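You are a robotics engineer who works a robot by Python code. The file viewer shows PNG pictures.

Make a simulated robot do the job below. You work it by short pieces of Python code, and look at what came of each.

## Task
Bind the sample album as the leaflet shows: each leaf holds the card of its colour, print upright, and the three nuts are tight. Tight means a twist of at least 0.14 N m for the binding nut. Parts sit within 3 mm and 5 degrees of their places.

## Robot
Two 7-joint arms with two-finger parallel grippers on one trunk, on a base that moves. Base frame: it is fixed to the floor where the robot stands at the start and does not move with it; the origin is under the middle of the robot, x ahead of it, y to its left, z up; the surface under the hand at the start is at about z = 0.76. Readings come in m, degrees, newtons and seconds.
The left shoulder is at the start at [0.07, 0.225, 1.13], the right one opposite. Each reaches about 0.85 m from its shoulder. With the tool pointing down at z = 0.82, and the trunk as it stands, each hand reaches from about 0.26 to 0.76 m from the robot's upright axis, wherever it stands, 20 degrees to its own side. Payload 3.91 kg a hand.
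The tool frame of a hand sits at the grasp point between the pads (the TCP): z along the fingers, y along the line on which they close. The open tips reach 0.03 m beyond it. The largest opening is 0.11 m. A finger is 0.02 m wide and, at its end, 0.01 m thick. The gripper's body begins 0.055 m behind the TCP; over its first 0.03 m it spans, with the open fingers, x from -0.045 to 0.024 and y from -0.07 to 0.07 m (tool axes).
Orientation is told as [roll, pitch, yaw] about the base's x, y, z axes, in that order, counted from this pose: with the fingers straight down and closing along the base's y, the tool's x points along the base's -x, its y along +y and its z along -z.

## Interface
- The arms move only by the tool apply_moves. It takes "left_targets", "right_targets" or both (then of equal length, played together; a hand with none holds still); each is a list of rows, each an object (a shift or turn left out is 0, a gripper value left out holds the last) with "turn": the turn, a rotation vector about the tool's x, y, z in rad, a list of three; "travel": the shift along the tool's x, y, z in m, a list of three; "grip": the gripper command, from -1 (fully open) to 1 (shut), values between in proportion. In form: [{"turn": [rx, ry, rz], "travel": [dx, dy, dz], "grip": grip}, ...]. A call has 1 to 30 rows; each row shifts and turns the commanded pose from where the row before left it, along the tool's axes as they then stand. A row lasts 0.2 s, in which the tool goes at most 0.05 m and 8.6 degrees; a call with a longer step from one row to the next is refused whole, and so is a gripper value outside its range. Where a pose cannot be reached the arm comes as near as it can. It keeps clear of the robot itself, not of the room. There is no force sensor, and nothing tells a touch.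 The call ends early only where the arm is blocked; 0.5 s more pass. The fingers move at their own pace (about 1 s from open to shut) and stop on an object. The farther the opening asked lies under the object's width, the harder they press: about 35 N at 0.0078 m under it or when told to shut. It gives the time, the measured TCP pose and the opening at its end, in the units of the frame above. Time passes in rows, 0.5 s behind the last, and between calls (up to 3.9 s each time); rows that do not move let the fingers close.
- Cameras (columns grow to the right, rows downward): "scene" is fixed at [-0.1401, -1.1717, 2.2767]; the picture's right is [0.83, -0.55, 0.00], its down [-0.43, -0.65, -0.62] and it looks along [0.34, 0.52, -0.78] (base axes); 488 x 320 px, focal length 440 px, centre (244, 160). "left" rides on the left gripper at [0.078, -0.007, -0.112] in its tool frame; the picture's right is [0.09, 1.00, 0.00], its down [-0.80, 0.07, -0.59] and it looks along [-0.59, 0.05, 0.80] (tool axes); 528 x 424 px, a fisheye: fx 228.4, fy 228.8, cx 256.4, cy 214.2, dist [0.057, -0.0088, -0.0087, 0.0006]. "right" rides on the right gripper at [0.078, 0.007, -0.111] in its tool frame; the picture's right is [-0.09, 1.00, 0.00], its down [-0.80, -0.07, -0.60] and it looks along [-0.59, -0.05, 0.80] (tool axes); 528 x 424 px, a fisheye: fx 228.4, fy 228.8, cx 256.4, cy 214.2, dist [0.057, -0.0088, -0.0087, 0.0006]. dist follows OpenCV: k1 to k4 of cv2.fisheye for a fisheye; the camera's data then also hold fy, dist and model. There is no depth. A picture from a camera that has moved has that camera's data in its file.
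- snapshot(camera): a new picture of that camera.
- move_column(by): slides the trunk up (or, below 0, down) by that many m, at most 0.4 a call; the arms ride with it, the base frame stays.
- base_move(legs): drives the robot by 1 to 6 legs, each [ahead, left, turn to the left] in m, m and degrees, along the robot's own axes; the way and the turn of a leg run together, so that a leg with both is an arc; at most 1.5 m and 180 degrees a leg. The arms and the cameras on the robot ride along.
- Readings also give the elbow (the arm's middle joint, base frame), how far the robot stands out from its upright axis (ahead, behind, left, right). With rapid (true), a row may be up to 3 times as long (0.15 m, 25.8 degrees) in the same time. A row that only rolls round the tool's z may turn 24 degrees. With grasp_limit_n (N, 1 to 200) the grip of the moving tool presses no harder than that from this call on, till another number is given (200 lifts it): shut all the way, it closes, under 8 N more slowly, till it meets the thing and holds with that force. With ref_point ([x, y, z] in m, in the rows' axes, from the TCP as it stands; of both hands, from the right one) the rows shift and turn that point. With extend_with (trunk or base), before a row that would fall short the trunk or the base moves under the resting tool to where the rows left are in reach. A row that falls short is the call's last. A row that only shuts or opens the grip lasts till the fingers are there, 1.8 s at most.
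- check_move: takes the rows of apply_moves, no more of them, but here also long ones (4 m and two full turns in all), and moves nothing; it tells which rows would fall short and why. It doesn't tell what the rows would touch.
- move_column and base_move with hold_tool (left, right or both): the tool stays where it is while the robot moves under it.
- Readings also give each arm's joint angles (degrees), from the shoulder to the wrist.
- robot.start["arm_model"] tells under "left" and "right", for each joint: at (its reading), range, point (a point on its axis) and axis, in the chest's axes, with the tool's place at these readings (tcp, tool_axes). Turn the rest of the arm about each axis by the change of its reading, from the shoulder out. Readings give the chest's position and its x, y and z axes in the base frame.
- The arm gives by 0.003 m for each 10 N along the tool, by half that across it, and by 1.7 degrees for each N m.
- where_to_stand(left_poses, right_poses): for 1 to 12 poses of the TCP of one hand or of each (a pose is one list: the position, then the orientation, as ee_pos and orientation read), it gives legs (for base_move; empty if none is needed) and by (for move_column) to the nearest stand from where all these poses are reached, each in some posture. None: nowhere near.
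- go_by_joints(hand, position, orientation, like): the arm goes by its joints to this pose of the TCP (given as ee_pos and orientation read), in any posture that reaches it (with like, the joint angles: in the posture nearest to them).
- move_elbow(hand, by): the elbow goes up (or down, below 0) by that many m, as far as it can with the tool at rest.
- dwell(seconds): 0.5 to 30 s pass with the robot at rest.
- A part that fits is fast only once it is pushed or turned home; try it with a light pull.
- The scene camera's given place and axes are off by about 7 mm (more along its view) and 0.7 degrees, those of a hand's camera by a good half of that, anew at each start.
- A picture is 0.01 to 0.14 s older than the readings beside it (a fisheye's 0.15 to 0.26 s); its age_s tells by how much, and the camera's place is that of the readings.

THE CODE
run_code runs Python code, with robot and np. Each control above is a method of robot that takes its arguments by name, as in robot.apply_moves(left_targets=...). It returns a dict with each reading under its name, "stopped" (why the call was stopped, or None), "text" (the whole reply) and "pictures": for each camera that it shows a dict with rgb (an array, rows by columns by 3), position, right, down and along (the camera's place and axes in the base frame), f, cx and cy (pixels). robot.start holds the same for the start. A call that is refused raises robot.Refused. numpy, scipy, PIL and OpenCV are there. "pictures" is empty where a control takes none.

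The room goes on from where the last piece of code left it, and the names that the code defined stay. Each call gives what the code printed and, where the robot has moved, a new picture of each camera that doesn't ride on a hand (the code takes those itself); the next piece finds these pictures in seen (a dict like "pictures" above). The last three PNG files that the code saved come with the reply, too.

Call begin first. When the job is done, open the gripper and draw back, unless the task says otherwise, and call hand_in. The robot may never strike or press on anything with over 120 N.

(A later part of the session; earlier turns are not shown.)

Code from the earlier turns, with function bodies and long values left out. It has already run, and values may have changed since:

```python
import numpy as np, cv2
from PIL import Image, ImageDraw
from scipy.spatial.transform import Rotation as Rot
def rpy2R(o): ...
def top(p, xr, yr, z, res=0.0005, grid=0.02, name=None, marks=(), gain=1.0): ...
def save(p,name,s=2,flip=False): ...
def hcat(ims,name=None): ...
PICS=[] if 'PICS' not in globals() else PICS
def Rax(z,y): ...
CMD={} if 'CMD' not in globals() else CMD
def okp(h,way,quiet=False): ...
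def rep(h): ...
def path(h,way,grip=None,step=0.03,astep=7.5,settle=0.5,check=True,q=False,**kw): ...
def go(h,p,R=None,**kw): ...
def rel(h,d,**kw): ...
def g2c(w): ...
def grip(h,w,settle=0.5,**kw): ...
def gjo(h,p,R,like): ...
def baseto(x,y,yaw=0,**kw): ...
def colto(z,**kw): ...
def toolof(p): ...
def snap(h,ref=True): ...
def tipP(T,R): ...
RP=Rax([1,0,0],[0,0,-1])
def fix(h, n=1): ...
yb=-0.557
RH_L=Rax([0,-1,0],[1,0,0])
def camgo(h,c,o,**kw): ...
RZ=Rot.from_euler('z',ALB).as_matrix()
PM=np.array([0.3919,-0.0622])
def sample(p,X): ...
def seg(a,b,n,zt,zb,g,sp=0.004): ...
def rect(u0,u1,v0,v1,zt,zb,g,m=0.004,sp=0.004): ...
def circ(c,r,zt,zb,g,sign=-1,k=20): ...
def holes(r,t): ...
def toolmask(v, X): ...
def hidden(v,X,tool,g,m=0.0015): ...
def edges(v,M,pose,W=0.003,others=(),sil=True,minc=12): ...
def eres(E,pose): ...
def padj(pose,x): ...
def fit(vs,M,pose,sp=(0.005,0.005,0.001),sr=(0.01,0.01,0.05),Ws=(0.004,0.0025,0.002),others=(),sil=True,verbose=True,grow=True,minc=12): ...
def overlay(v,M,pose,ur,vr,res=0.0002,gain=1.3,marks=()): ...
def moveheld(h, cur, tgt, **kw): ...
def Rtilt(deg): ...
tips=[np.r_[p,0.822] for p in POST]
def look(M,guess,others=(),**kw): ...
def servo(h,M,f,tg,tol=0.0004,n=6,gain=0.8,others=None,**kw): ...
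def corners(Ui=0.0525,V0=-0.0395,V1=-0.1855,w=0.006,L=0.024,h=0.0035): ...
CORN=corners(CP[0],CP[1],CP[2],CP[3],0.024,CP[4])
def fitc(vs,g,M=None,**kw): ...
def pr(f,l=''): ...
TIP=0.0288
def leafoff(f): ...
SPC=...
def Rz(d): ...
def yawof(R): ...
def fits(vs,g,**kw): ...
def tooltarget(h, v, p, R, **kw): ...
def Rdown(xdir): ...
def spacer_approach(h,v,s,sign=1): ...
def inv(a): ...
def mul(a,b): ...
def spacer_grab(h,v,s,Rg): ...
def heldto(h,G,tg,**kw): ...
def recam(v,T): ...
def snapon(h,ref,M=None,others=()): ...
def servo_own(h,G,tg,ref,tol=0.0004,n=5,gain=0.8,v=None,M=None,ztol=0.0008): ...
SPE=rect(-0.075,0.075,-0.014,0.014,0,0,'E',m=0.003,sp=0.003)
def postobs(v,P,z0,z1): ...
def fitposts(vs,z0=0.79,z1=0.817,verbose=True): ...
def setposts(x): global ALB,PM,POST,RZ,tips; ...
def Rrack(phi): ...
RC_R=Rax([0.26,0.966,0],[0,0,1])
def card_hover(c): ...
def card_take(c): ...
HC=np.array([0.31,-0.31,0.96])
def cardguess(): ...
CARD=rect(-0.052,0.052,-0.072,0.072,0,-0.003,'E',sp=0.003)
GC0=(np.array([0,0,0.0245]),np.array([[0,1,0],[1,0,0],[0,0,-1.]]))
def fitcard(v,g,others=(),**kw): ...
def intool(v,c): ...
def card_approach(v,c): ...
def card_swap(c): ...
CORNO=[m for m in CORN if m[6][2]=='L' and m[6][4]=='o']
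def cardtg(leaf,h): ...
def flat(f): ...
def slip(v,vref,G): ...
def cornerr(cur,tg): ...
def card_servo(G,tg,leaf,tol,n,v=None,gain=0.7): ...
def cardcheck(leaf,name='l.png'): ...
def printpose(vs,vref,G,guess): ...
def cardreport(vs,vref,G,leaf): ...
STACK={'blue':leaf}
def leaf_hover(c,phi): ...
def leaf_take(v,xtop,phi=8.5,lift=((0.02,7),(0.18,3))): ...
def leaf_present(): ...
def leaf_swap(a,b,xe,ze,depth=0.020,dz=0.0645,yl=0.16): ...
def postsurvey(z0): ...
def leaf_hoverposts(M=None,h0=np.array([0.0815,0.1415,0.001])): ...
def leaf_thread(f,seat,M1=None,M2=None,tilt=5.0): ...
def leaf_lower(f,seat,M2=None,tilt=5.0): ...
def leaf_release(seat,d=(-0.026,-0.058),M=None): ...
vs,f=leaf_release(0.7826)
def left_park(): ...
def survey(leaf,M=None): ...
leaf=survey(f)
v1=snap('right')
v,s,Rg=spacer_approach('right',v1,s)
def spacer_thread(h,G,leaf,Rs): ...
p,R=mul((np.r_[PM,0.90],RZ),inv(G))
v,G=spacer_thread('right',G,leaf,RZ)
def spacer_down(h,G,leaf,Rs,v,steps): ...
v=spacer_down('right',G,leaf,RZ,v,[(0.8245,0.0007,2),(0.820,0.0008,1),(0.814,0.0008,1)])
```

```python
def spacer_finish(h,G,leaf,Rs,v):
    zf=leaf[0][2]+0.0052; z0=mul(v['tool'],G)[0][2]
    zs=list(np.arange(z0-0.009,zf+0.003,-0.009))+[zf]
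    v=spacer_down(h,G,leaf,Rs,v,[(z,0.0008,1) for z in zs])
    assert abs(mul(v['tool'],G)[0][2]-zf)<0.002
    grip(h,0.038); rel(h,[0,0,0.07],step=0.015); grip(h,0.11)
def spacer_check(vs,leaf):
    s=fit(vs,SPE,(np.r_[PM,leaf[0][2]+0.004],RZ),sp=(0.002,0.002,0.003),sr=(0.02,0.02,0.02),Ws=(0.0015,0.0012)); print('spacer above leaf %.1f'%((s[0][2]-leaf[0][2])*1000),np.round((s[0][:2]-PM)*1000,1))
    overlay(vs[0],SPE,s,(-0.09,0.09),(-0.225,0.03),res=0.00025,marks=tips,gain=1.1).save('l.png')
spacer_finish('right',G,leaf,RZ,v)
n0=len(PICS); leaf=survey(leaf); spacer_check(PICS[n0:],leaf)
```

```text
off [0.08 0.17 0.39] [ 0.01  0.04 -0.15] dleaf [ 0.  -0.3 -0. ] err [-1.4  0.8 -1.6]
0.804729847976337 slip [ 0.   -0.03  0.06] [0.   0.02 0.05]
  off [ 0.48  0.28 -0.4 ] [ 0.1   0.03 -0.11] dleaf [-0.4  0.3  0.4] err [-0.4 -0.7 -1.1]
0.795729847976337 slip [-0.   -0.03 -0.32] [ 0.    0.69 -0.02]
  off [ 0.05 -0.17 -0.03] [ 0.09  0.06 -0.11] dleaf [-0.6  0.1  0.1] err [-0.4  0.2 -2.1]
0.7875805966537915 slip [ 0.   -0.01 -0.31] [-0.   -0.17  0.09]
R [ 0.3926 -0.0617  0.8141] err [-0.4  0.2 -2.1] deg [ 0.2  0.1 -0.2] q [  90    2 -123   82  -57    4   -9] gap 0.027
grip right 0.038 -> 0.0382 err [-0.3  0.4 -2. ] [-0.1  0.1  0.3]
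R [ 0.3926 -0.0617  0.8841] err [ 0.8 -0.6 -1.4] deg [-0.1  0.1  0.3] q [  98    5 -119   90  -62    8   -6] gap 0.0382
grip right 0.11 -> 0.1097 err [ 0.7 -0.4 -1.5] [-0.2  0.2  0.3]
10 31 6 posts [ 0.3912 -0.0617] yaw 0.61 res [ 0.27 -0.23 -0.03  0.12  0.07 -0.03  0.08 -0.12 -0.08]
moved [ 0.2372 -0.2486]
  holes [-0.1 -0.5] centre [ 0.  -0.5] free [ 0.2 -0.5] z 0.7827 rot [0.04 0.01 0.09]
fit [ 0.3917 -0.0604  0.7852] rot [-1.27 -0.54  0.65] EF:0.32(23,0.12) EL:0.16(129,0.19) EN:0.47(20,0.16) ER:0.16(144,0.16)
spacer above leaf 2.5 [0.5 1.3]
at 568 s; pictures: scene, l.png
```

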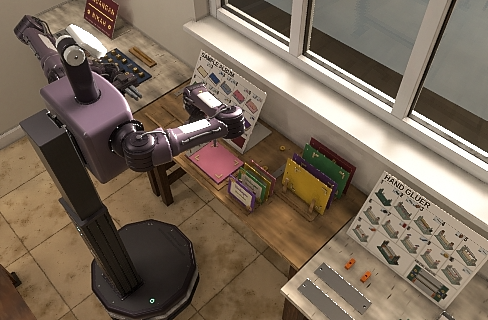

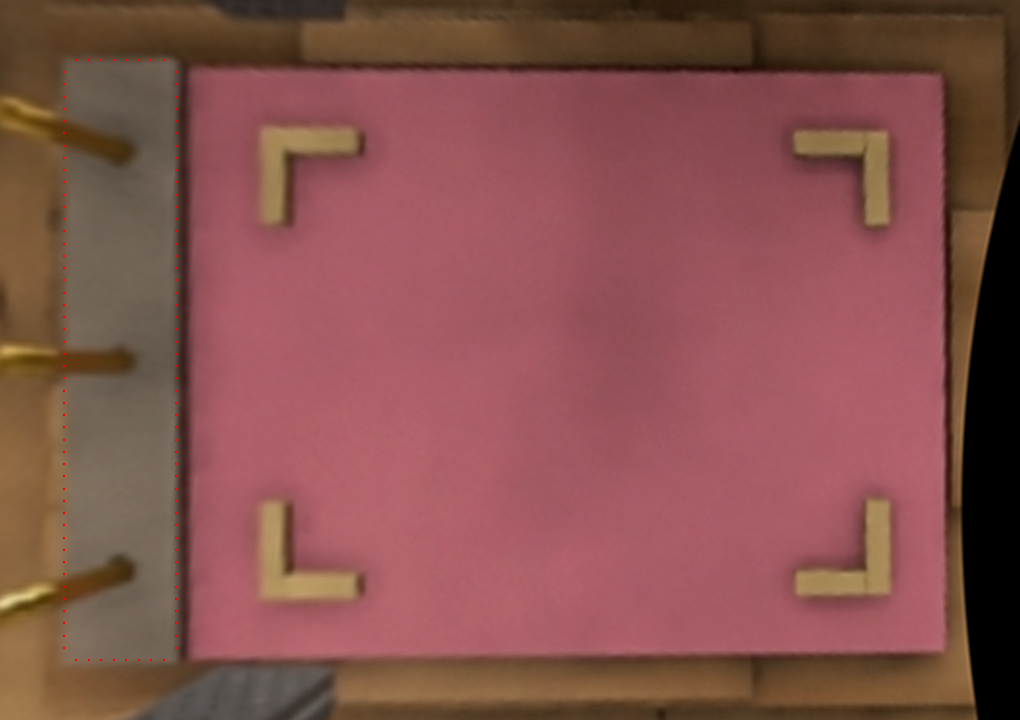

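```python
def to_card_stand():
    path('right',[([0.39,-0.15,0.95],[0,0,80]),([0.38,-0.27,0.97],[0,0,90])])
    colto(1.32); baseto(-0.05,-0.27)
    gjo('left',[0.32,0.0,1.08],[0,0,-170],[100,50,-115,110,-68,0,-20]); grip('left',0.11)
to_card_stand()
v=card_hover('pink')
```

```text
R [ 0.38 -0.27  0.97] err [ 0.6  0.3 -0.7] deg [-0.3  0.1 -0. ] q [ 112   45 -120  115  -71    8   67] gap 0.1097
chest [-0.0461 -0.0754  1.3179]
base [-0.0499 -0.2743  0.    ] chest [-0.0464 -0.2716  1.3176]
L [0.32 0.   1.08] err [ 1.9  1.  -0.4] deg [-0.   0.1 -0.1] q [ 127   66 -126  129  -80   10  -21] gap 0.008
grip left 0.11 -> 0.1099 err [ 1.4  1.1 -1.7] [ 0.1  0.2 -0. ]
R [ 0.4638 -0.4379  0.9114] err [-0.3 -1.5  0.8] deg [-0.  -0.  -0.2] q [  93   22 -125   74  -64   20   53] gap 0.016
[ 0.4571 -0.4388  0.8841] 0.016
at 588 s; pictures: scene, l.png, r.png
```

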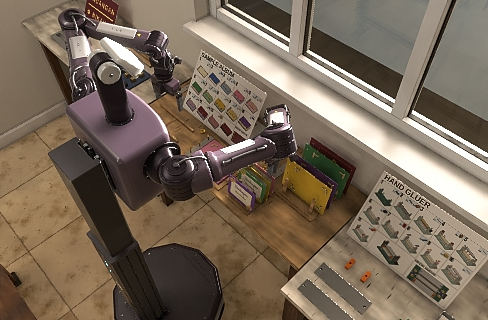

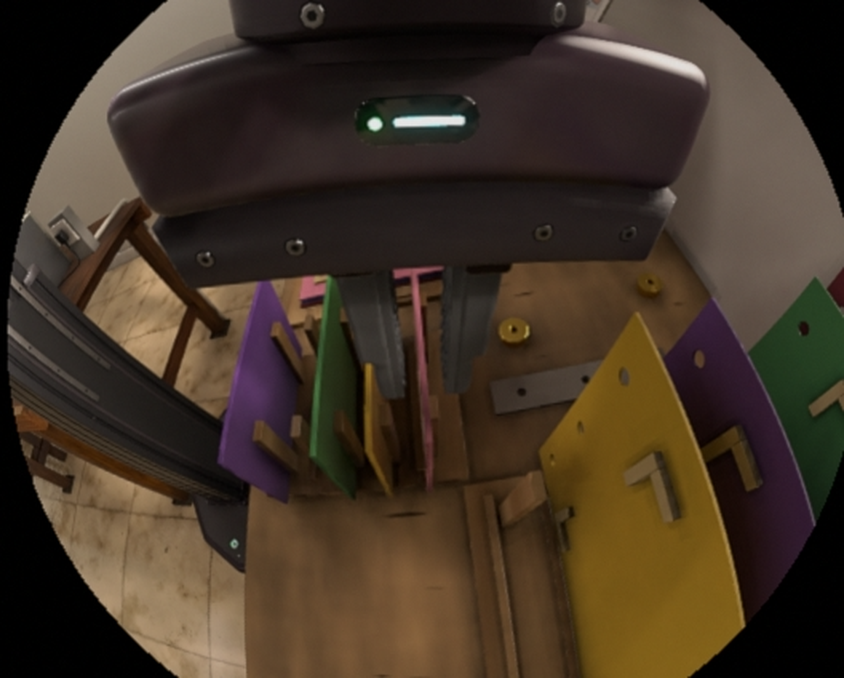

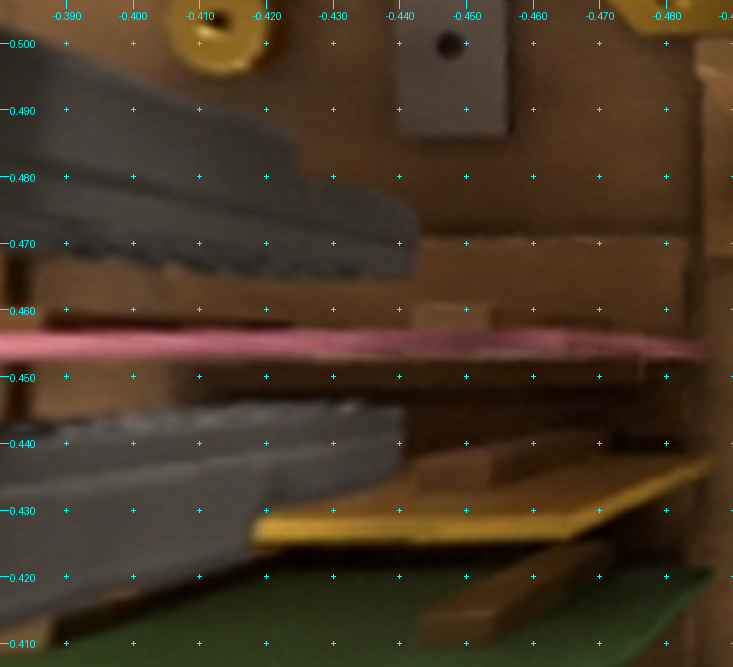

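```python
def card_present():
    path('right',[([0.37,-0.43,1.02],Rrack(5)),([0.33,-0.38,1.0],Rax([0.2,0.7,-0.7],[-0.7,0.5,0.5])),(HC,RC_R)])
    cg=cardguess(); cg=(cg[0]+[-0.001,-0.002,0.002],cg[1]); p,R=mul(cg,inv(GC0))
    go('left',p+[0,0,0.04],R)
    v=snap('left',False); c=fitcard(v,cg,[(CMD['right'],0.002)],Ws=(0.006,0.003,0.002,0.0015),verbose=True); intool(v,c)
    overlay(v,CARD,c,(-0.07,0.08),(-0.09,0.09),gain=1,res=0.0003).save('l.png'); return v,c
card_take('pink')
vfull,cf=card_present()
v,c=card_approach(vfull,cf)
```

```text
R [ 0.4586 -0.438   0.8818] err [ 0.8 -0.5 -0.3] deg [-0.   0.1 -0.2] q [  90   21 -126   72  -61   18   53] gap 0.016
grip right 0.0 -> 0.0018 err [ 0.4 -0.3 -0.8] [-0.   0.4 -0. ]
R [ 0.4743 -0.4378  0.9982] err [-1.2 -0.2  0.3] deg [ 0.2  0.1 -0. ] q [ 102   25 -121   80  -71   22   53] gap 0.0018
R [ 0.31 -0.31  0.96] err [-0.1 -1.4  2.5] deg [-0.1  0.2 -0. ] q [  45   58 -108  106   27   32  137] gap 0.0018
L [ 0.3681 -0.2616  1.028 ] err [-1.5 -1.3 -0.5] deg [-0.2  0.1 -0.1] q [ 108   13 -115  104  -66   12  -15] gap 0.1099
fit [ 0.37   -0.2621  0.9636] rot [  -0.18    0.37 -105.22] EF:0.07(35,0.08) EL:0.06(33,0.13) EN:0.05(46,0.15) ER:0.03(33,0.18)
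  in tool [ 2.52 -2.13 64.17] [ 0.23 -0.24  0.06]
  in tool [ 1.06  1.55 36.23] [ 0.07 -0.22  0.1 ]
  in tool [ 0.26  1.32 37.12] [-0.06  0.29  0.08]
  in tool [-0.12  0.04 36.95] [ 0.41 -0.03  0.1 ]
  in tool [-0.04  0.46 28.55] [ 0.21  0.03 -0.2 ]
  in tool [-0.31  0.18 23.64] [ 0.43  0.03 -0.18]
  in tool [-0.18 -0.14 25.29] [ 0.21 -0.15  0.3 ]
  in tool [ 0.4  -0.04 24.51] [ 0.08  0.37 -0.22]
at 613 s; pictures: scene, l.png, r.png
```

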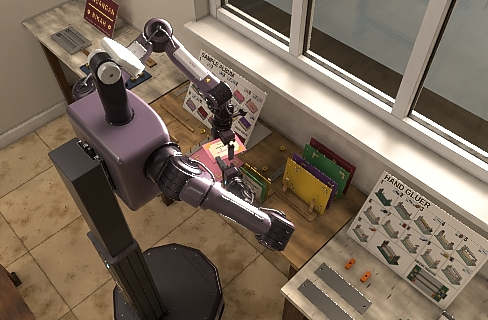

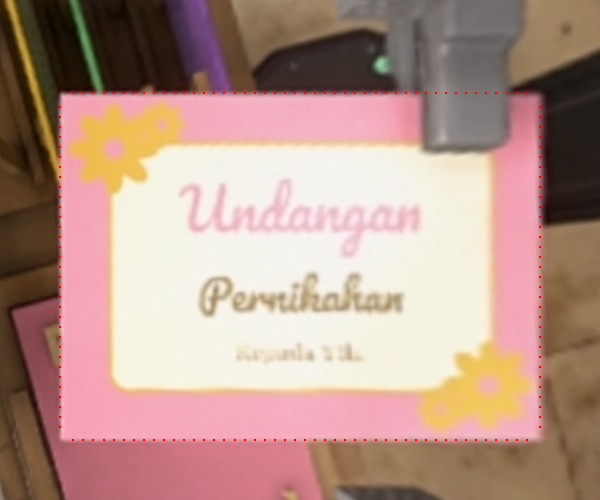

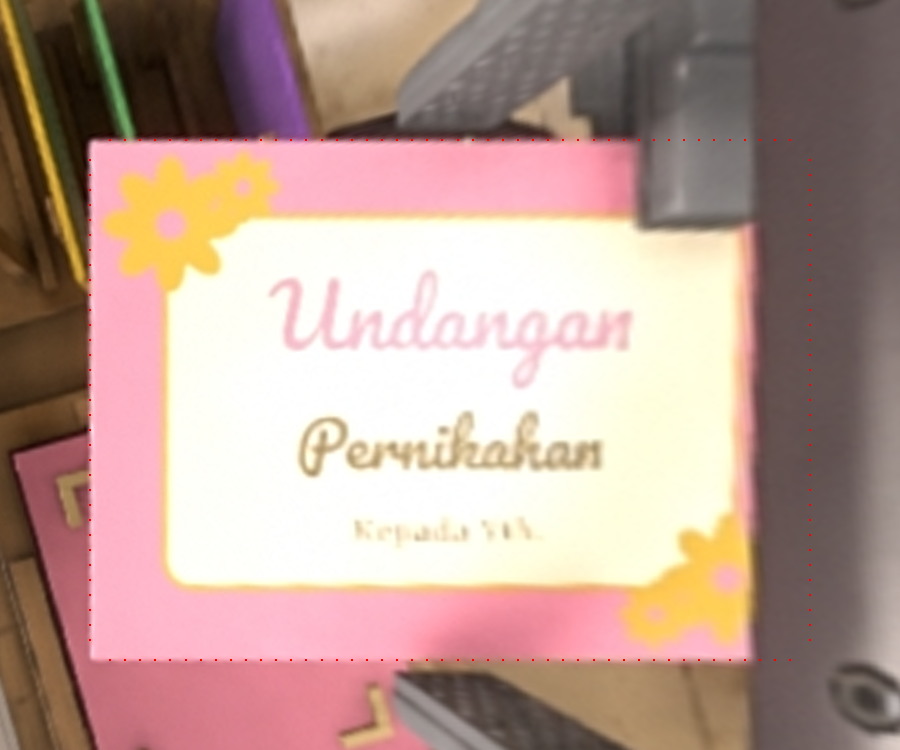

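```python
def card_carry(c,leaf):
    GC=card_swap(c); vref=PICS[-1]; Gf=mul(inv(vfull['tool']),cf)
    cp,n,e=printpose([vref],vfull,Gf,mul(vref['tool'],GC)); print('by print',n,e); intool(vref,cp)
    rel('right',[0.0,-0.06,0.03],q=True)
    p,R=mul(cardtg(leaf,0.07),inv(GC))
    path('left',[([0.38,-0.19,0.95],None),(p,R)],step=0.02,astep=6)
    v=snap('left'); l2=fitc([v],leaf,CORNO,sr=(0.002,0.002,0.02),Ws=(0.003,0.002)); leafoff(l2)
    heldto('left',GC,cardtg(leaf,0.013),step=0.012)
    v=snapon('left',leaf,CORNO); print('slip',slip(v,vref,GC).ravel()); intool(v,fitcard(v,mul(v['tool'],GC)))
    return GC,vref,v
def card_insert(GC,vref,leaf,v):
    v,cur=card_servo(GC,cardtg(leaf,0.0088),leaf,0.0005,6,v,gain=0.6)
    for k in range(4):
        v,cur=card_servo(GC,cardtg(leaf,0.0060),leaf,0.0007,1,v,gain=0.6); sl=slip(v,vref,GC); print('slip',sl.ravel())
        h_=(cur[0]-leaf[0])[2]
        if np.abs(sl).max()>0.25 or h_<0.0066: break
    overlay(v,CORN,leaf,(-0.09,0.09),(-0.2,0.03),gain=1,res=0.00025).save('l.png'); return v,h_,sl
GC,vref,v=card_carry(c,leaf)
v,h_,sl=card_insert(GC,vref,leaf,v)
```

```text
grip left 0.099 -> 0.1033 err [-0.3  2.   0.4] [ 0.1 -0.2 -0.2]
  in tool [-0.28  0.79 24.69] [ 0.14 -0.17 -0.14]
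grip right 0.02 -> 0.0199 err [-0.3 -1.1  1.3] [-0.2  0.1  0.1]
R [ 0.2944 -0.3679  0.96  ] err [-0.9 -2.   2.9] deg [-0.2  0.1  0.1] q [  45   66 -110  108   28   39  136] gap 0.0199
fit [ 0.3695 -0.2649  0.9638] rot [   1.66    1.64 -105.3 ] EF:0.01(29,0.10) EL:0.01(33,0.09) EN:-0.00(31,0.10)
  in tool [-0.33  0.85 24.85] [ 0.36 -0.01 -0.13]
by print 7 0.05171842643851221
  in tool [-0.27  0.15 24.78] [-1.76  0.11 -0.24]
L [ 0.3915 -0.1739  0.8775] err [0.  1.6 1.6] deg [-0.1  0.1 -0.3] q [  82   26 -114   93  -63   -9   67] gap 0.1033
  holes [-0.2 -0.6] centre [ 0.2 -0.6] free [ 0.5 -0.6] z 0.7825 rot [0.   0.   0.19]
L [ 0.3915 -0.1739  0.8205] err [-1.3 -1.1  0.4] deg [-0.1  0.1 -0.3] q [  75   22 -116   84  -57  -11   62] gap 0.1033
slip [ 0.11  0.09 -0.01 -0.    0.02 -0.11]
  in tool [-0.71  1.14 25.03] [ 0.34 -0.11 -0.2 ]
  off [-1.71 -1.16  5.19] [-0.17  0.08 -0.34] worst 2.14 err [-1.3 -1.1  0.4]
  off [-0.27  0.38 -0.03] [-0.19  0.12  0.12] worst 0.50 err [0.8 0.4 0.9]
  off [-0.27  0.38  2.77] [-0.19  0.12  0.12] worst 0.50 err [0.8 0.4 0.9]
  off [0.25 0.22 0.19] [ 0.35 -0.07  0.13] worst 0.41 err [ 0.3 -1.2  0.6]
slip [ 0.1   0.07 -0.02 -0.01  0.03 -0.1 ]
at 630 s; pictures: scene, r.png, l.png
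```

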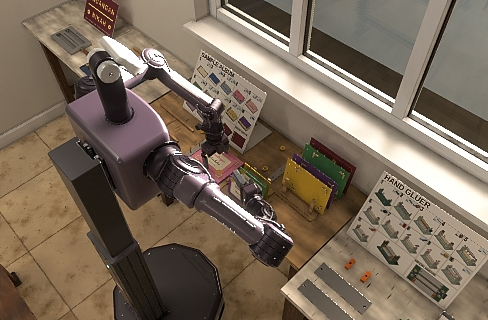

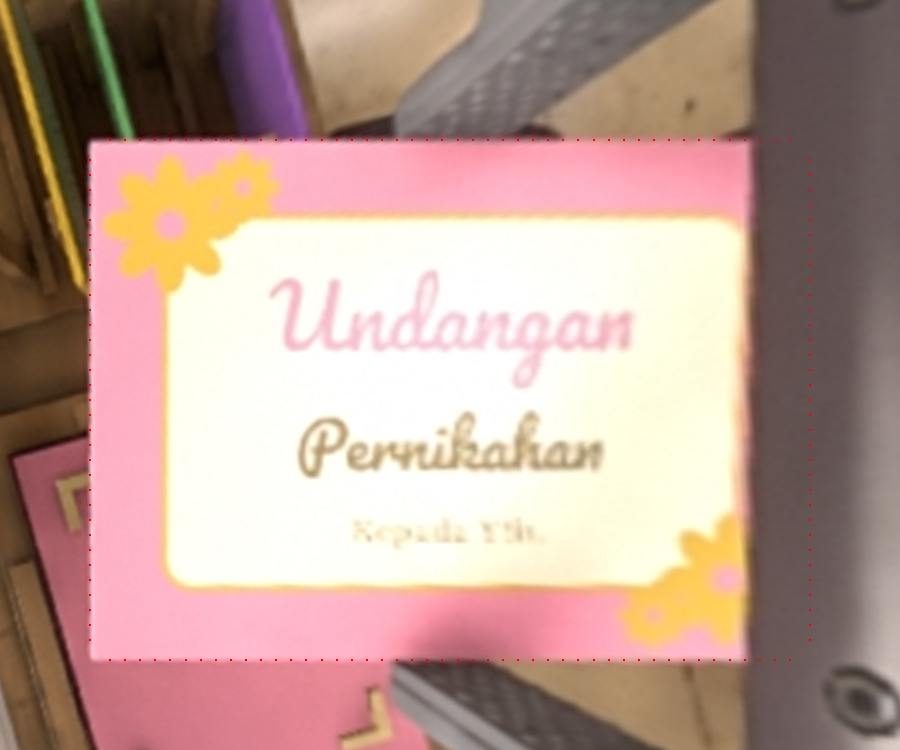

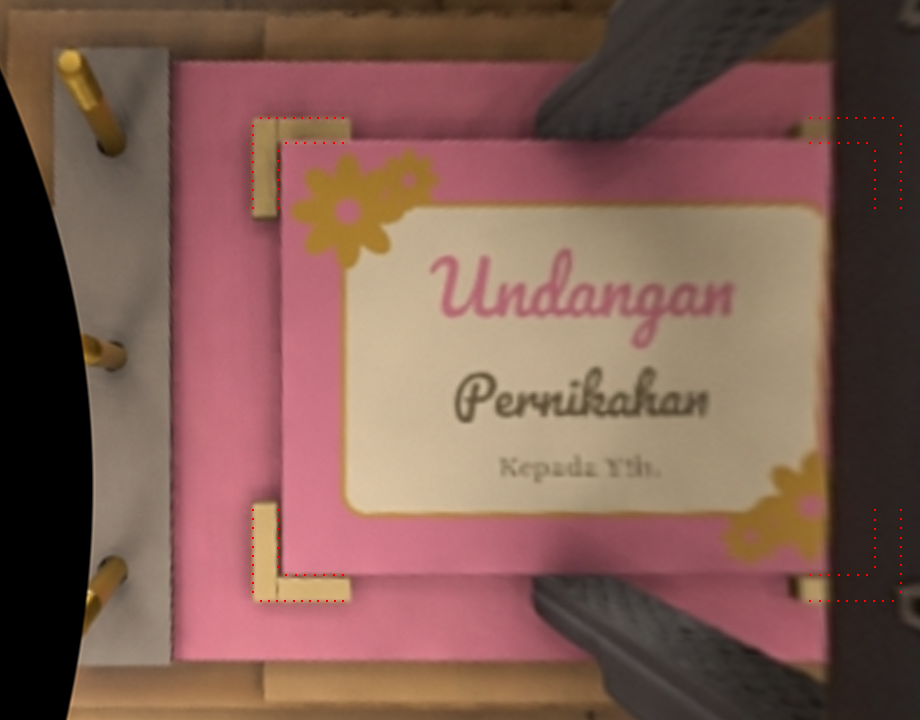

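```python
def card_drop(GC,vref,leaf,h_):
    rel('left',[0,0,-(h_-0.0046)],check=False)
    v=snapon('left',leaf,CORNO); sl=slip(v,vref,GC); o=(mul(v['tool'],GC)[0]-cardtg(leaf,0)[0])*1000; print(sl.ravel(),o)
    assert np.abs(sl).max()<0.3 and o[2]<5.8
    grip('left',0.11); rel('left',[0,0,0.05],step=0.01,q=True)
    vs,l2=cardcheck(leaf); cardreport(vs,vfull,mul(inv(vfull['tool']),cf),l2); return l2
l2=card_drop(GC,vref,leaf,h_)
```

```text
L [ 0.3926 -0.1735  0.811 ] err [ 0.3 -0.1  1.1] deg [ 0.2 -0.   0.1] q [  74   22 -116   83  -56  -11   62] gap 0.1033
[ 0.1   0.08 -0.01 -0.01 -0.02 -0.1 ] [0.4014 0.0596 5.5754]
grip left 0.11 -> 0.1101 err [0.  0.2 0.9] [ 0.2 -0.   0.1]
  holes [ 0.2 -0.9] centre [ 0.5 -0.9] free [ 0.8 -0.9] z 0.7817 rot [0.02 0.   0.16]
card in pocket: mm [ 0.21 -0.39  2.53] deg [-0.65  1.1   0.07] 8 0.07
card in pocket: mm [ 0.12 -0.24  2.45] deg [-0.07  1.4   0.15] 8 0.05
at 639 s; pictures: scene, l.png
```

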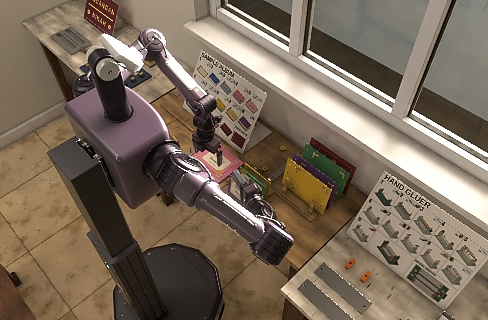

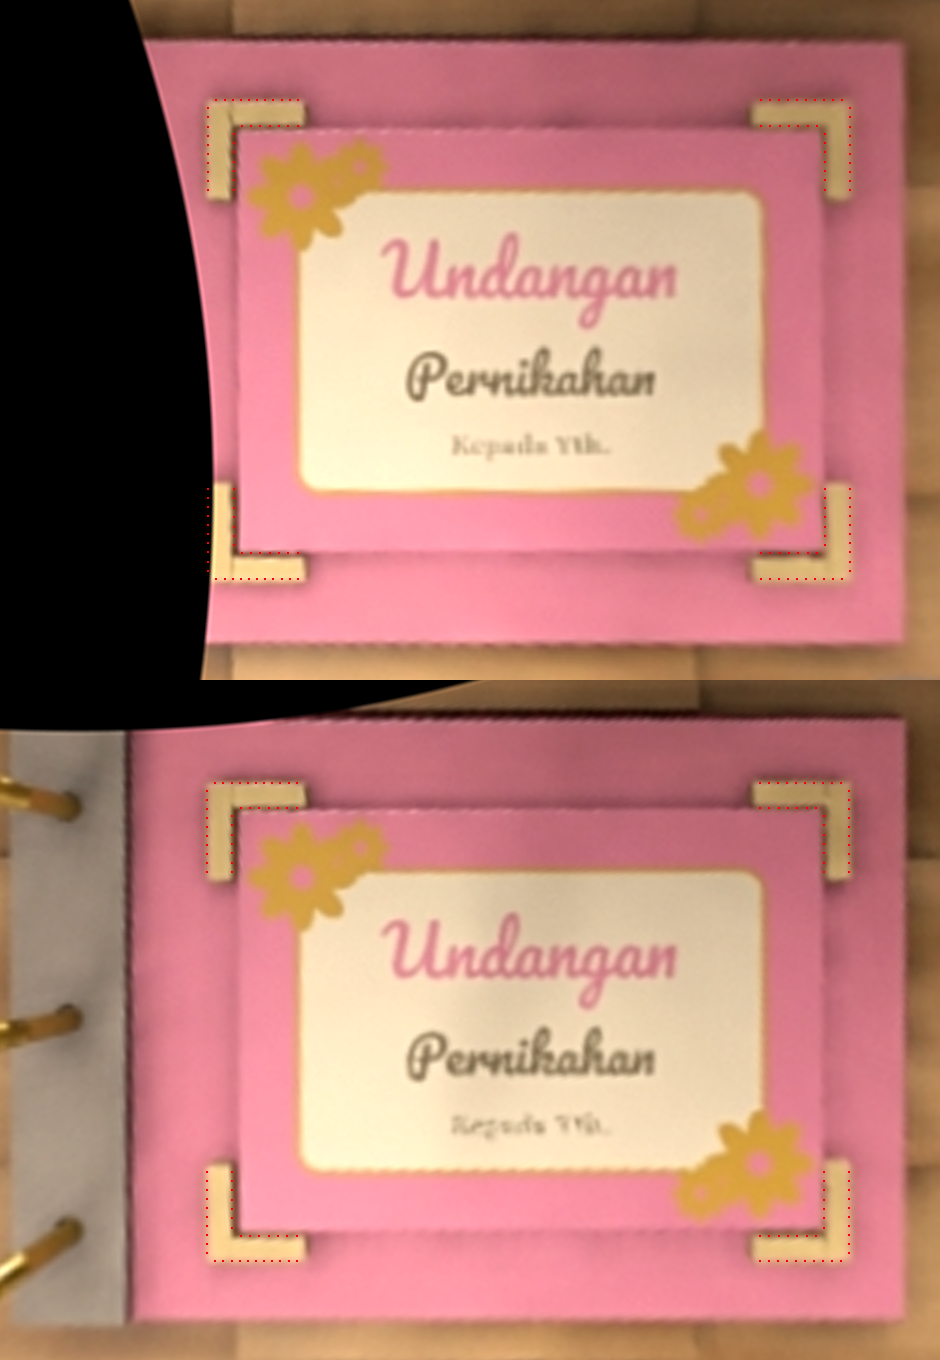

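```python
leaf=flat(l2); STACK['pink']=leaf
def to_rack_stand():
    path('left',[([0.34,-0.15,0.98],rpy2R([0,0,-120])),([0.32,-0.10,1.05],Rax([0,-0.7,-0.7],[1,0,0])),([0.28,-0.09,1.07],RH_L)],grip=g2c(0.03))
    path('right',[([0.33,-0.45,1.03],Rax([0.2,0.7,-0.7],[-0.7,0.5,0.5])),([0.37,-0.49,1.06],Rrack(0))],grip=g2c(0.026))
    baseto(-0.02,-0.33); colto(1.29)
def sillclear(T,phi,g=0.026):
    f=np.radians(phi); up=np.array([np.sin(f),np.cos(f)]); w=np.array([np.cos(f),-np.sin(f)])
    out=[(0,g/2+0.011),(0.03,g/2+0.011),(0.03,g/2+0.016),(0.085,g/2+0.016),(0.085,0.056),(0.134,0.056),(0.134,0.034),(0.18,0.034),(0.19,0.044),(0.25,0.044),(0.27,0.056),(0.34,0.056)]
    P=np.vstack([np.linspace(out[i],out[i+1],12) for i in range(len(out)-1)]); X=np.array(T)+P[:,:1]*up+P[:,1:]*w
    def dbox(X,x0,z0,z1): return np.where((X[:,0]>x0)&(X[:,1]>z0)&(X[:,1]<z1),x0-X[:,0],np.hypot(np.maximum(x0-X[:,0],0),np.maximum(np.maximum(z0-X[:,1],X[:,1]-z1),0)))
    return min(dbox(X,0.677,1.051,1.08).min(),dbox(X,0.736,0,1.08).min())
def pathclear(way,g=0.026):
    for a,b in zip(way[:-1],way[1:]):
        print(b,'clear mm %.1f'%(1000*min(sillclear(np.array(a[:2])*(1-t)+np.array(b[:2])*t,a[2]*(1-t)+b[2]*t,g) for t in np.linspace(0,1,15))))
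GW=[(0.58,0.96,-25),(0.646,0.934,-27),(0.6585,0.906,-25),(0.638,0.902,-13),(0.6184,0.899,-4),(0.618,0.9135,-5),(0.6166,0.949,-5),(0.6146,0.989,-5),(0.605,1.075,-5)]
pathclear(GW)
to_rack_stand()
def rway(W): return [(tipP([x,yb,z],Rrack(ph)),Rrack(ph)) for x,z,ph in W]
print(okp('right',rway(GW)))
path('right',rway(GW[:2]),step=0.02)
v=snap('right'); print(v['tool'][0]+v['tool'][1][:,2]*TIP,v['gap'])
save(v,'l.png',1.6,True); top(v,(0.60,0.71),(-0.68,-0.50),0.917,0.0002,0.01,'r.png',gain=1.5);
```

```text
(0.646, 0.934, -27) clear mm 24.7
(0.6585, 0.906, -25) clear mm 22.1
(0.638, 0.902, -13) clear mm 15.7
(0.6184, 0.899, -4) clear mm 15.7
(0.618, 0.9135, -5) clear mm 14.5
(0.6166, 0.949, -5) clear mm 13.2
(0.6146, 0.989, -5) clear mm 12.6
(0.605, 1.075, -5) clear mm 14.0
L [ 0.28 -0.09  1.07] err [-0.9  0.6  0.9] deg [ 0.1 -0.1 -0.2] q [  71   88 -116  116    2   62   46] gap 0.0301
R [ 0.37 -0.49  1.06] err [ 0.3 -0.2 -0.7] deg [ 0.1 -0.1 -0.1] q [ 106   53 -109  118  -80    6   63] gap 0.0259
base [-0.0171 -0.3343  0.2   ] chest [-0.0147 -0.3292  1.3218]
chest [-0.0149 -0.3302  1.2905]
True
R [ 0.6324 -0.5571  0.9607] err [ 0.7 -1.   3.6] deg [-0. -0. -0.] q [  94   39 -114   80  -49  -11   41] gap 0.0259
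[ 0.645  -0.5579  0.9378] 0.0259
at 659 s; pictures: scene, l.png, r.png
```

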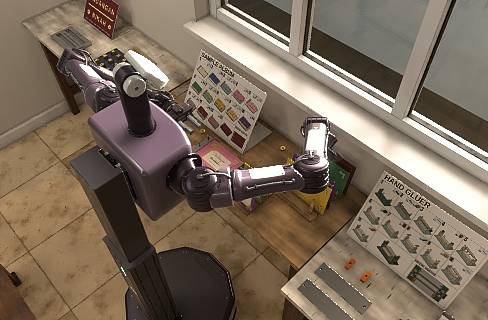

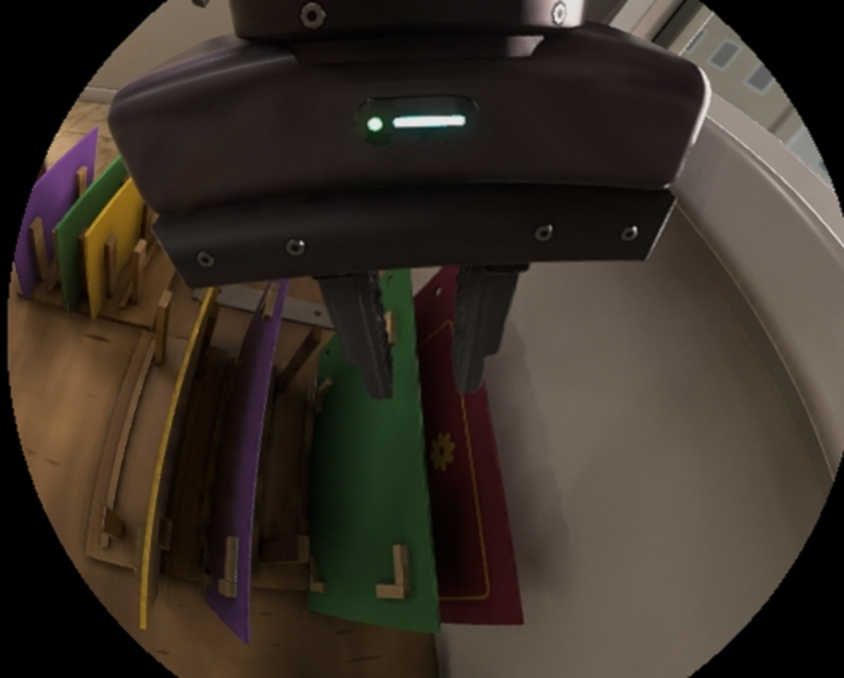

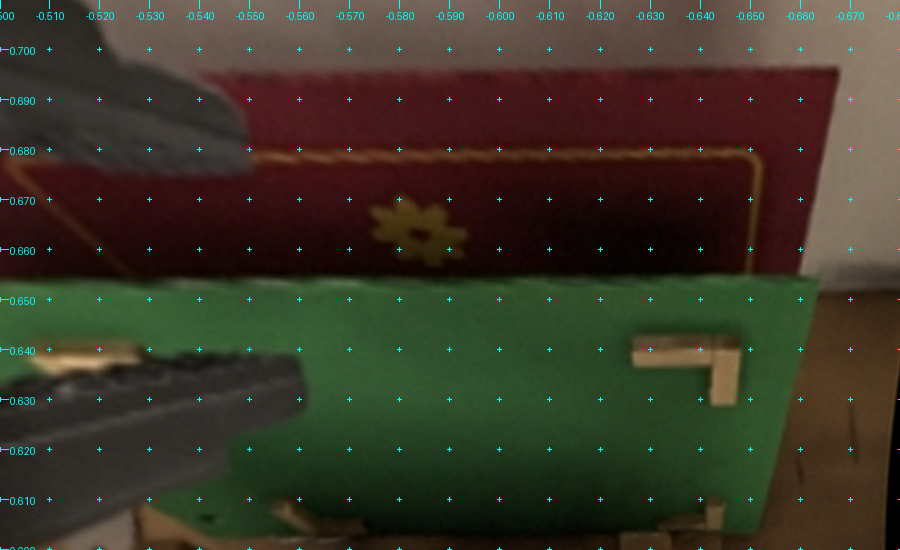

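```python
off=CMD['right'][0]-v['tool'][0]+np.array([0,0,-0.001]); print(off)
def rwayo(W): return [(p+off,R) for p,R in rway(W)]
path('right',rwayo([(0.657,0.9035,-25)]),step=0.008)
a=snap('right')
path('right',rwayo([(0.638,0.900,-13),(0.622,0.899,-5)]),step=0.004,astep=2.5)
grip('right',0.012)
path('right',rwayo([(0.6184,0.899,-4)]),step=0.003)
b=snap('right')
grip('right',0.0)
c_=snap('right')
hcat([Image.fromarray(p['rgb']).rotate(180).crop((120,120,420,424)).resize((540,547),Image.LANCZOS) for p in (a,b,c_)],'l.png');
```

```text
[ 0.0005  0.0008 -0.0037]
R [ 0.6448 -0.5563  0.927 ] err [ 0.2 -3.1 -0.7] deg [-0.2 -0.1 -0. ] q [  91   34 -116   72  -46   -8   39] gap 0.0259
R [ 0.6199 -0.5562  0.9252] err [ 1.7 -2.9  0.6] deg [ 0.  -0.1  0.1] q [  90   22 -116   53  -64   13   34] gap 0.0259
grip right 0.012 -> 0.012 err [ 1.2 -2.9  0.9] [ 0.  -0.1  0.1]
R [ 0.6168 -0.5562  0.9252] err [ 2.1 -3.3  1.6] deg [-0.1 -0.2 -0. ] q [  90   22 -117   53  -65   14   34] gap 0.012
grip right 0.0 -> 0.0012 err [ 1.6 -3.2  0.9] [-0.   0.2  0.1]
at 668 s; pictures: scene, l.png
```

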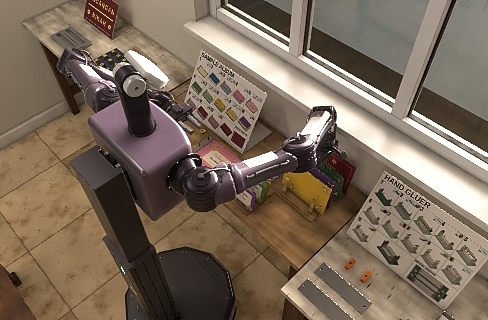

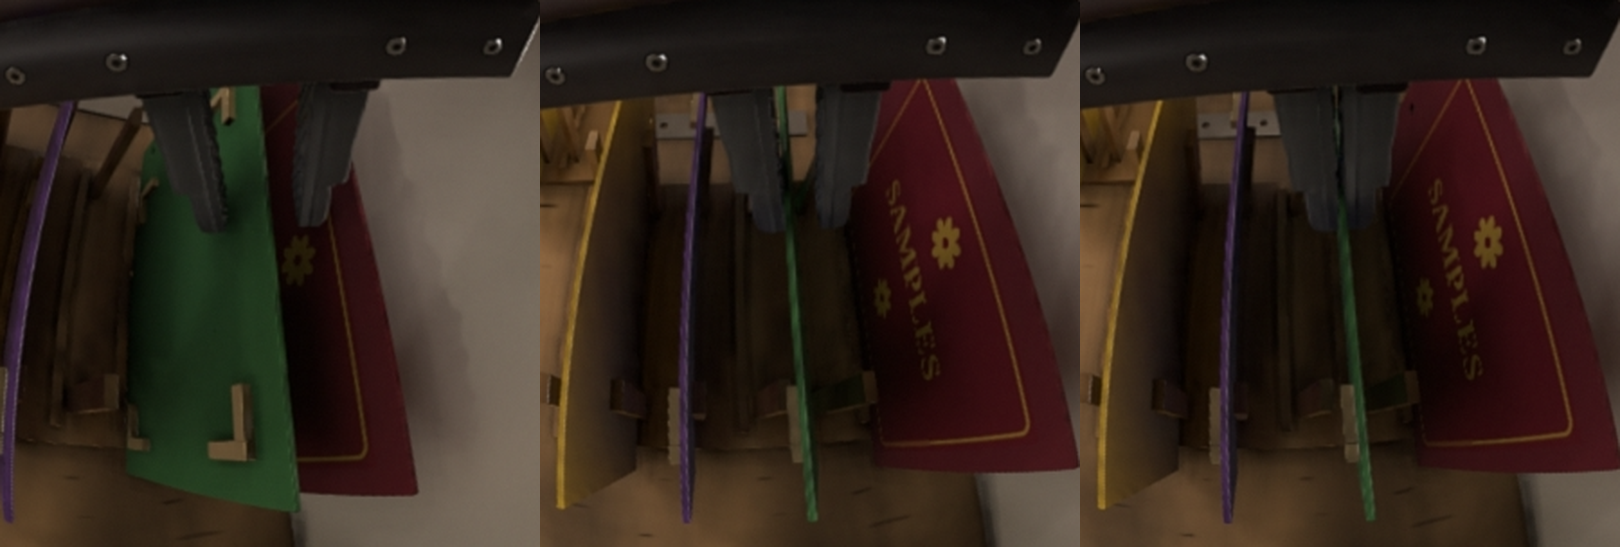

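```python
I0=top(c_,(0.59,0.66),(-0.67,-0.60),0.854,0.00015,0.01,gain=2.0)
path('right',rwayo([(0.619,0.9135,-5),(0.6185,0.935,-5)]),step=0.005)
d_=snap('right'); I1=top(d_,(0.59,0.66),(-0.67,-0.60),0.854,0.00015,0.01,gain=2.0)
hcat([I0,I1],'l.png'); print(d_['tool'][0]+d_['tool'][1][:,2]*0.03)
```

```text
R [ 0.6164 -0.5562  0.9612] err [-0.8 -3.6  1.4] deg [0.1 0.  0.2] q [  94   25 -115   58  -68   13   34] gap 0.0012
[ 0.6173 -0.5591  0.9324]
at 670 s; pictures: scene, l.png
```

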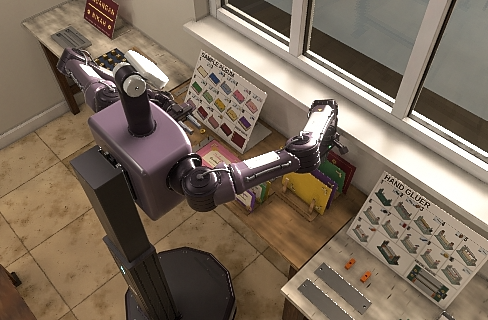

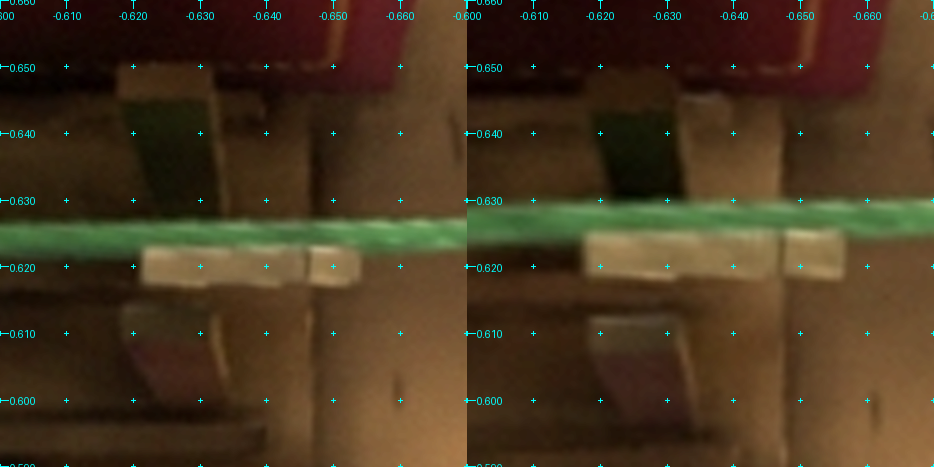

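```python
path('right',rwayo([(0.6155,0.99,-5),(0.605,1.078,-4)]),step=0.012)
a,b=leaf_present()
```

```text
R [ 0.6034 -0.5562  1.1042] err [-0.  -1.8  0.7] deg [-0.1 -0.2  0.2] q [ 115   25 -123   66  -76   27   38] gap 0.0012
R [ 0.32 -0.42  1.08] err [ 1.3 -1.6  0.5] deg [ 0.2 -0.  -0.2] q [  82   79 -124  125    9   46   55] gap 0.0012
L [ 0.32  -0.2    1.037] err [ 1.3 -1.9 -0.8] deg [ 0.1 -0.2 -0.1] q [  72   80 -118  118    8   53   50] gap 0.0301
[ 0.3208 -0.2026  1.0366] [ 0.3209 -0.4225  1.0813] [ 0.1419  0.0183 -0.2105]
at 681 s; pictures: scene, l.png
```

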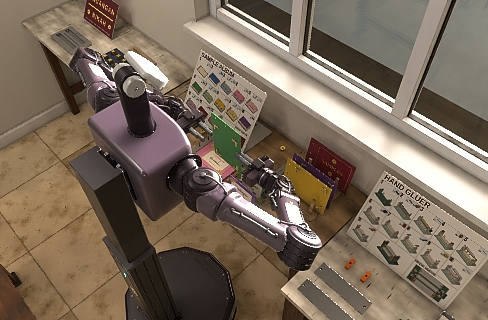

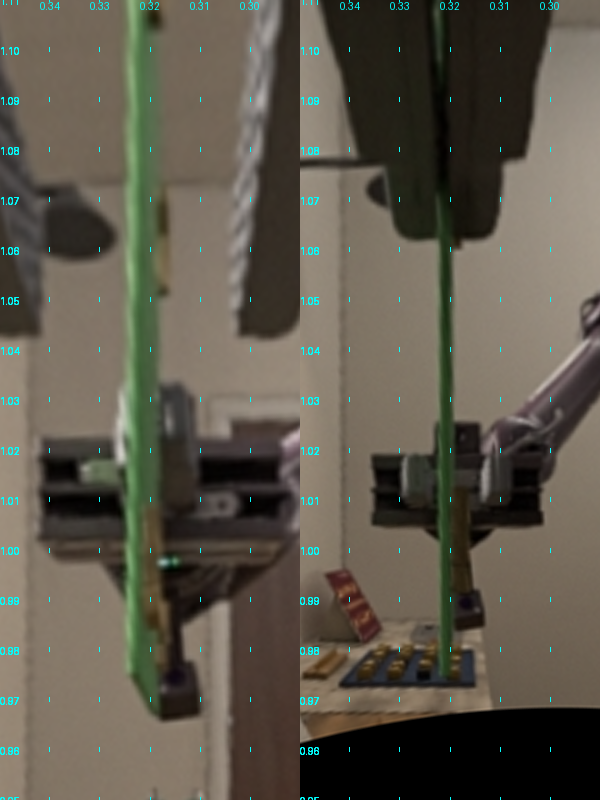

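```python
leaf_swap(a,b,0.3235,0.9745,yl=0.159)
def to_place_stand():
    baseto(-0.07,-0.21); colto(1.245,hold_tool='both')
to_place_stand()
v,f=leaf_hoverposts()
```

```text
yaw -0.9772332082555191
L [ 0.3227 -0.2508  1.0394] err [ 1.1 -1.1  0.7] deg [ 0.1 -0.1  0. ] q [  70   73 -116  119   10   45   51] gap 0.0301
grip left 0.0 -> 0.001 err [ 1.2 -0.8  0.3] [ 0.2 -0.1  0. ]
grip right 0.025 -> 0.0252 err [ 3.4 -1.5  1.4] [ 0.3  0.1 -0.2]
R [ 0.32 -0.49  1.08] err [ 0.8 -0.5  0.4] deg [ 0.2  0.  -0.1] q [  83   89 -122  121    1   58   52] gap 0.0252
R [ 0.42 -0.56  1.04] err [ 2.2 -1.6 -0.2] deg [ 0.1  0.3 -0.3] q [ 116   51 -119  114  -76   12    0] gap 0.1101
base [-0.0719 -0.2066 -0.1   ] chest [-0.0669 -0.206   1.2887]
chest [-0.0677 -0.2061  1.2477]
L [ 0.307 -0.203  0.85 ] err [-0.9 -0.8  0.8] deg [-0.1 -0.  -0.1] q [-13   9 -66  90  68  13  99] gap 0.001
R [ 0.3354 -0.12    0.9085] err [-1.1 -0.   1.9] deg [-0.1  0.   0.1] q [ 101   -6 -115   88  -64   12   34] gap 0.1101
fit [ 0.3934 -0.0605  0.8538] rot [ 0.04 -0.15  0.04] EF:0.47(26,0.68) EL:-0.21(28,0.14) EN:-0.24(46,0.12) ER:-0.16(19,0.11) H0:-0.07(20,0.31) H1:0.14(20,0.21) H2:0.09(20,0.15)
at 709 s; pictures: scene, l.png, r.png
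```

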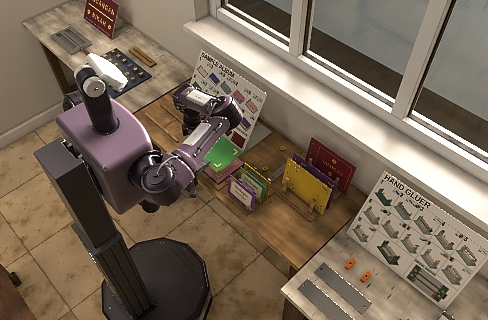

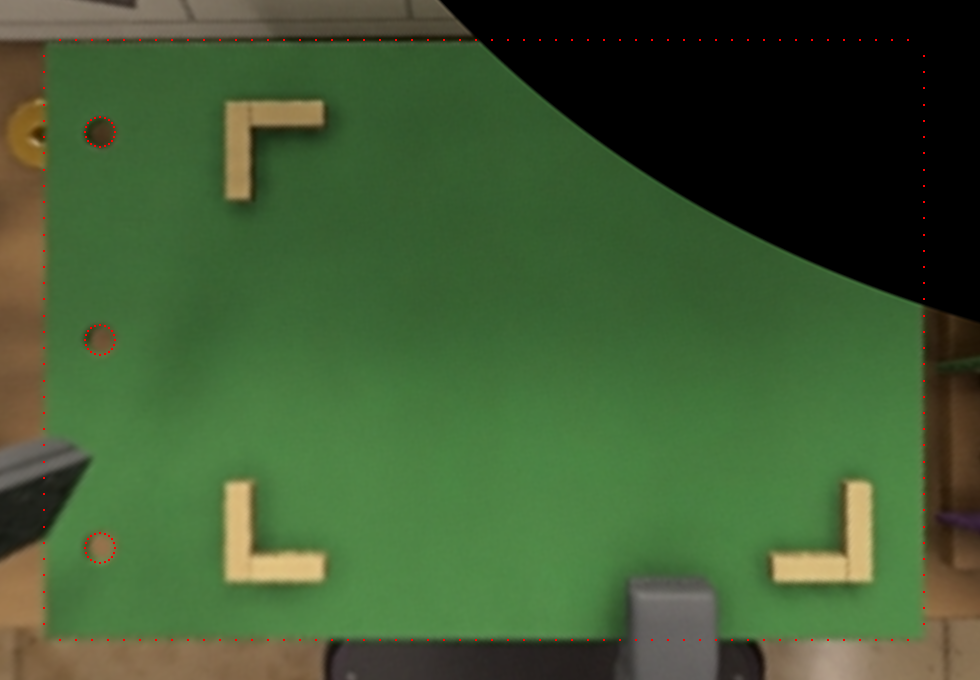

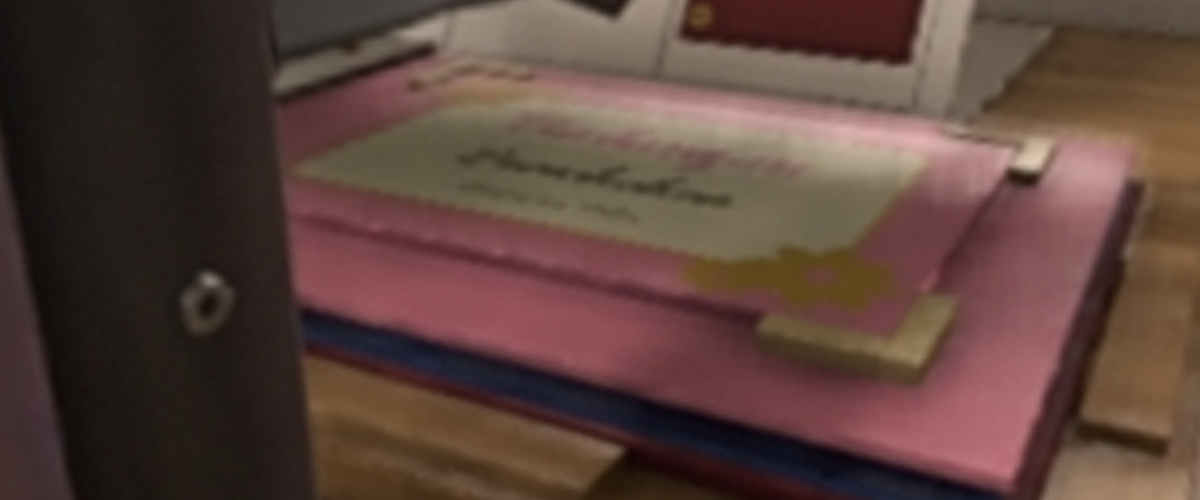

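```python
seat=0.7886
v,f=leaf_thread(f,seat)
```

```text
L [ 0.3063 -0.2049  0.839 ] err [-1.   0.4  1.1] deg [ 0.   0.  -0.2] q [-14   7 -64  88  68  14 104] gap 0.001
fit [ 0.3919 -0.0628  0.8298] rot [-5.24  0.29  0.76] C:-0.02(104,0.13) EF:-0.06(26,0.09) EL:-0.09(36,0.12) EN:-0.05(47,0.16) ER:-0.12(8,0.09) H0:0.25(20,0.31) H1:0.08(20,0.12) H2:0.13(20,0.18)
 n 25 off [-0.43 -0.07 -1.74] [-0.18  0.35  0.12] err [-1.2  0.5  0.2]
 n 25 off [ 0.63  0.45 -0.24] [-0.27 -0.13  0.13] err [-1.7 -0.   0.4]
 n 25 off [ 0.21 -0.62  0.78] [ 0.12  0.09 -0.21] err [-0.2  0.9  0.1]
 n 25 off [ 1.05 -0.02 -0.03] [ 0.12  0.11 -0.22] err [ 0.1 -0.   0.9]
 n 25 off [-0.49 -0.29 -0.38] [ 0.01 -0.18  0.15] err [-0.3  0.7  0.2]
 n 25 off [-0.88  0.83  0.08] [ 0.01 -0.22  0.15] err [-1.3  0.2  0.7]
 n 25 off [-0.77  0.51  0.47] [ 0.03 -0.21  0.17] err [-1.4  0.3  0.8]
 n 25 off [ 0.52 -0.67  0.37] [-0.02  0.06 -0.14] err [-1.3  0.6  1.3]
 n 25 off [0.88 0.19 0.35] [-0.02  0.08 -0.17] err [-0.4  1.5 -1. ]
at 722 s; pictures: scene, l.png
```

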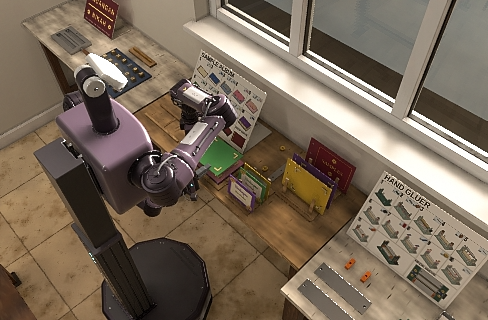

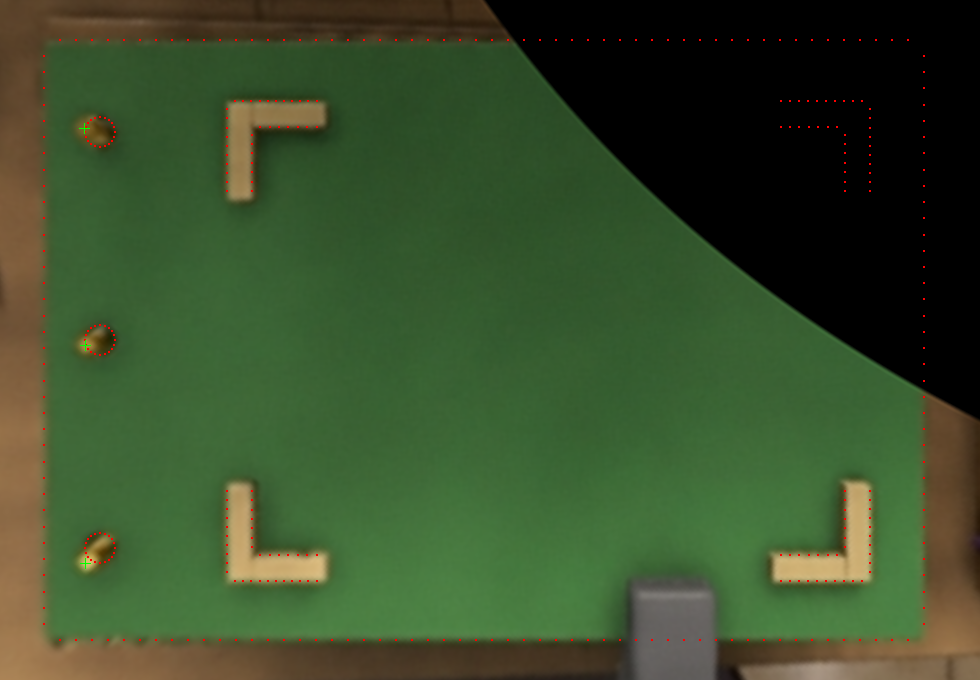

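```python
a,f=leaf_lower(f,seat)
vs,f=leaf_release(seat)
leaf=survey(f)
```

```text
n 25 off [ 0.77 -0.43 -1.01] [-0.05  0.09 -0.16] err [-1.3  0.4  0.5]
 n 25 off [-0.55  0.36  0.39] [0.02 0.07 0.12] err [-0.7 -0.1  0.5]
 n 25 off [-0.54 -0.34 -0.5 ] [0.03 0.01 0.25] err [-1.8 -0.2  1.1]
tcp [ 0.3042 -0.2052  0.8016]
grip left 0.008 -> 0.0081 err [-2.1 -0.   0.6] [0.1 0.  0.1]
L [ 0.279  -0.2623  0.8006] err [-2.1 -1.3  0. ] deg [-0.   0.   0.1] q [-15  -7 -64  67  71  24 110] gap 0.0081
L [ 0.239  -0.2623  0.8006] err [-1.4  1.2  1. ] deg [ 0.1 -0.1  0.1] q [-20  -6 -64  69  72  29 109] gap 0.0081
  holes [-0.5 -0.6] centre [-0.4 -0.6] free [-0.2 -0.6] z 0.7884 rot [-0.19  0.13  0.1 ]
11 32 6 posts [ 0.3911 -0.0618] yaw 0.63 res [-0.07 -0.38 -0.13  0.12  0.21 -0.19  0.13 -0.07 -0.23]
moved [-0.1701 -0.0964]
  holes [-0.5 -0.6] centre [-0.4 -0.6] free [-0.2 -0.6] z 0.7886 rot [-0.13  0.11  0.09]
at 743 s; pictures: scene, r.png, l.png
```

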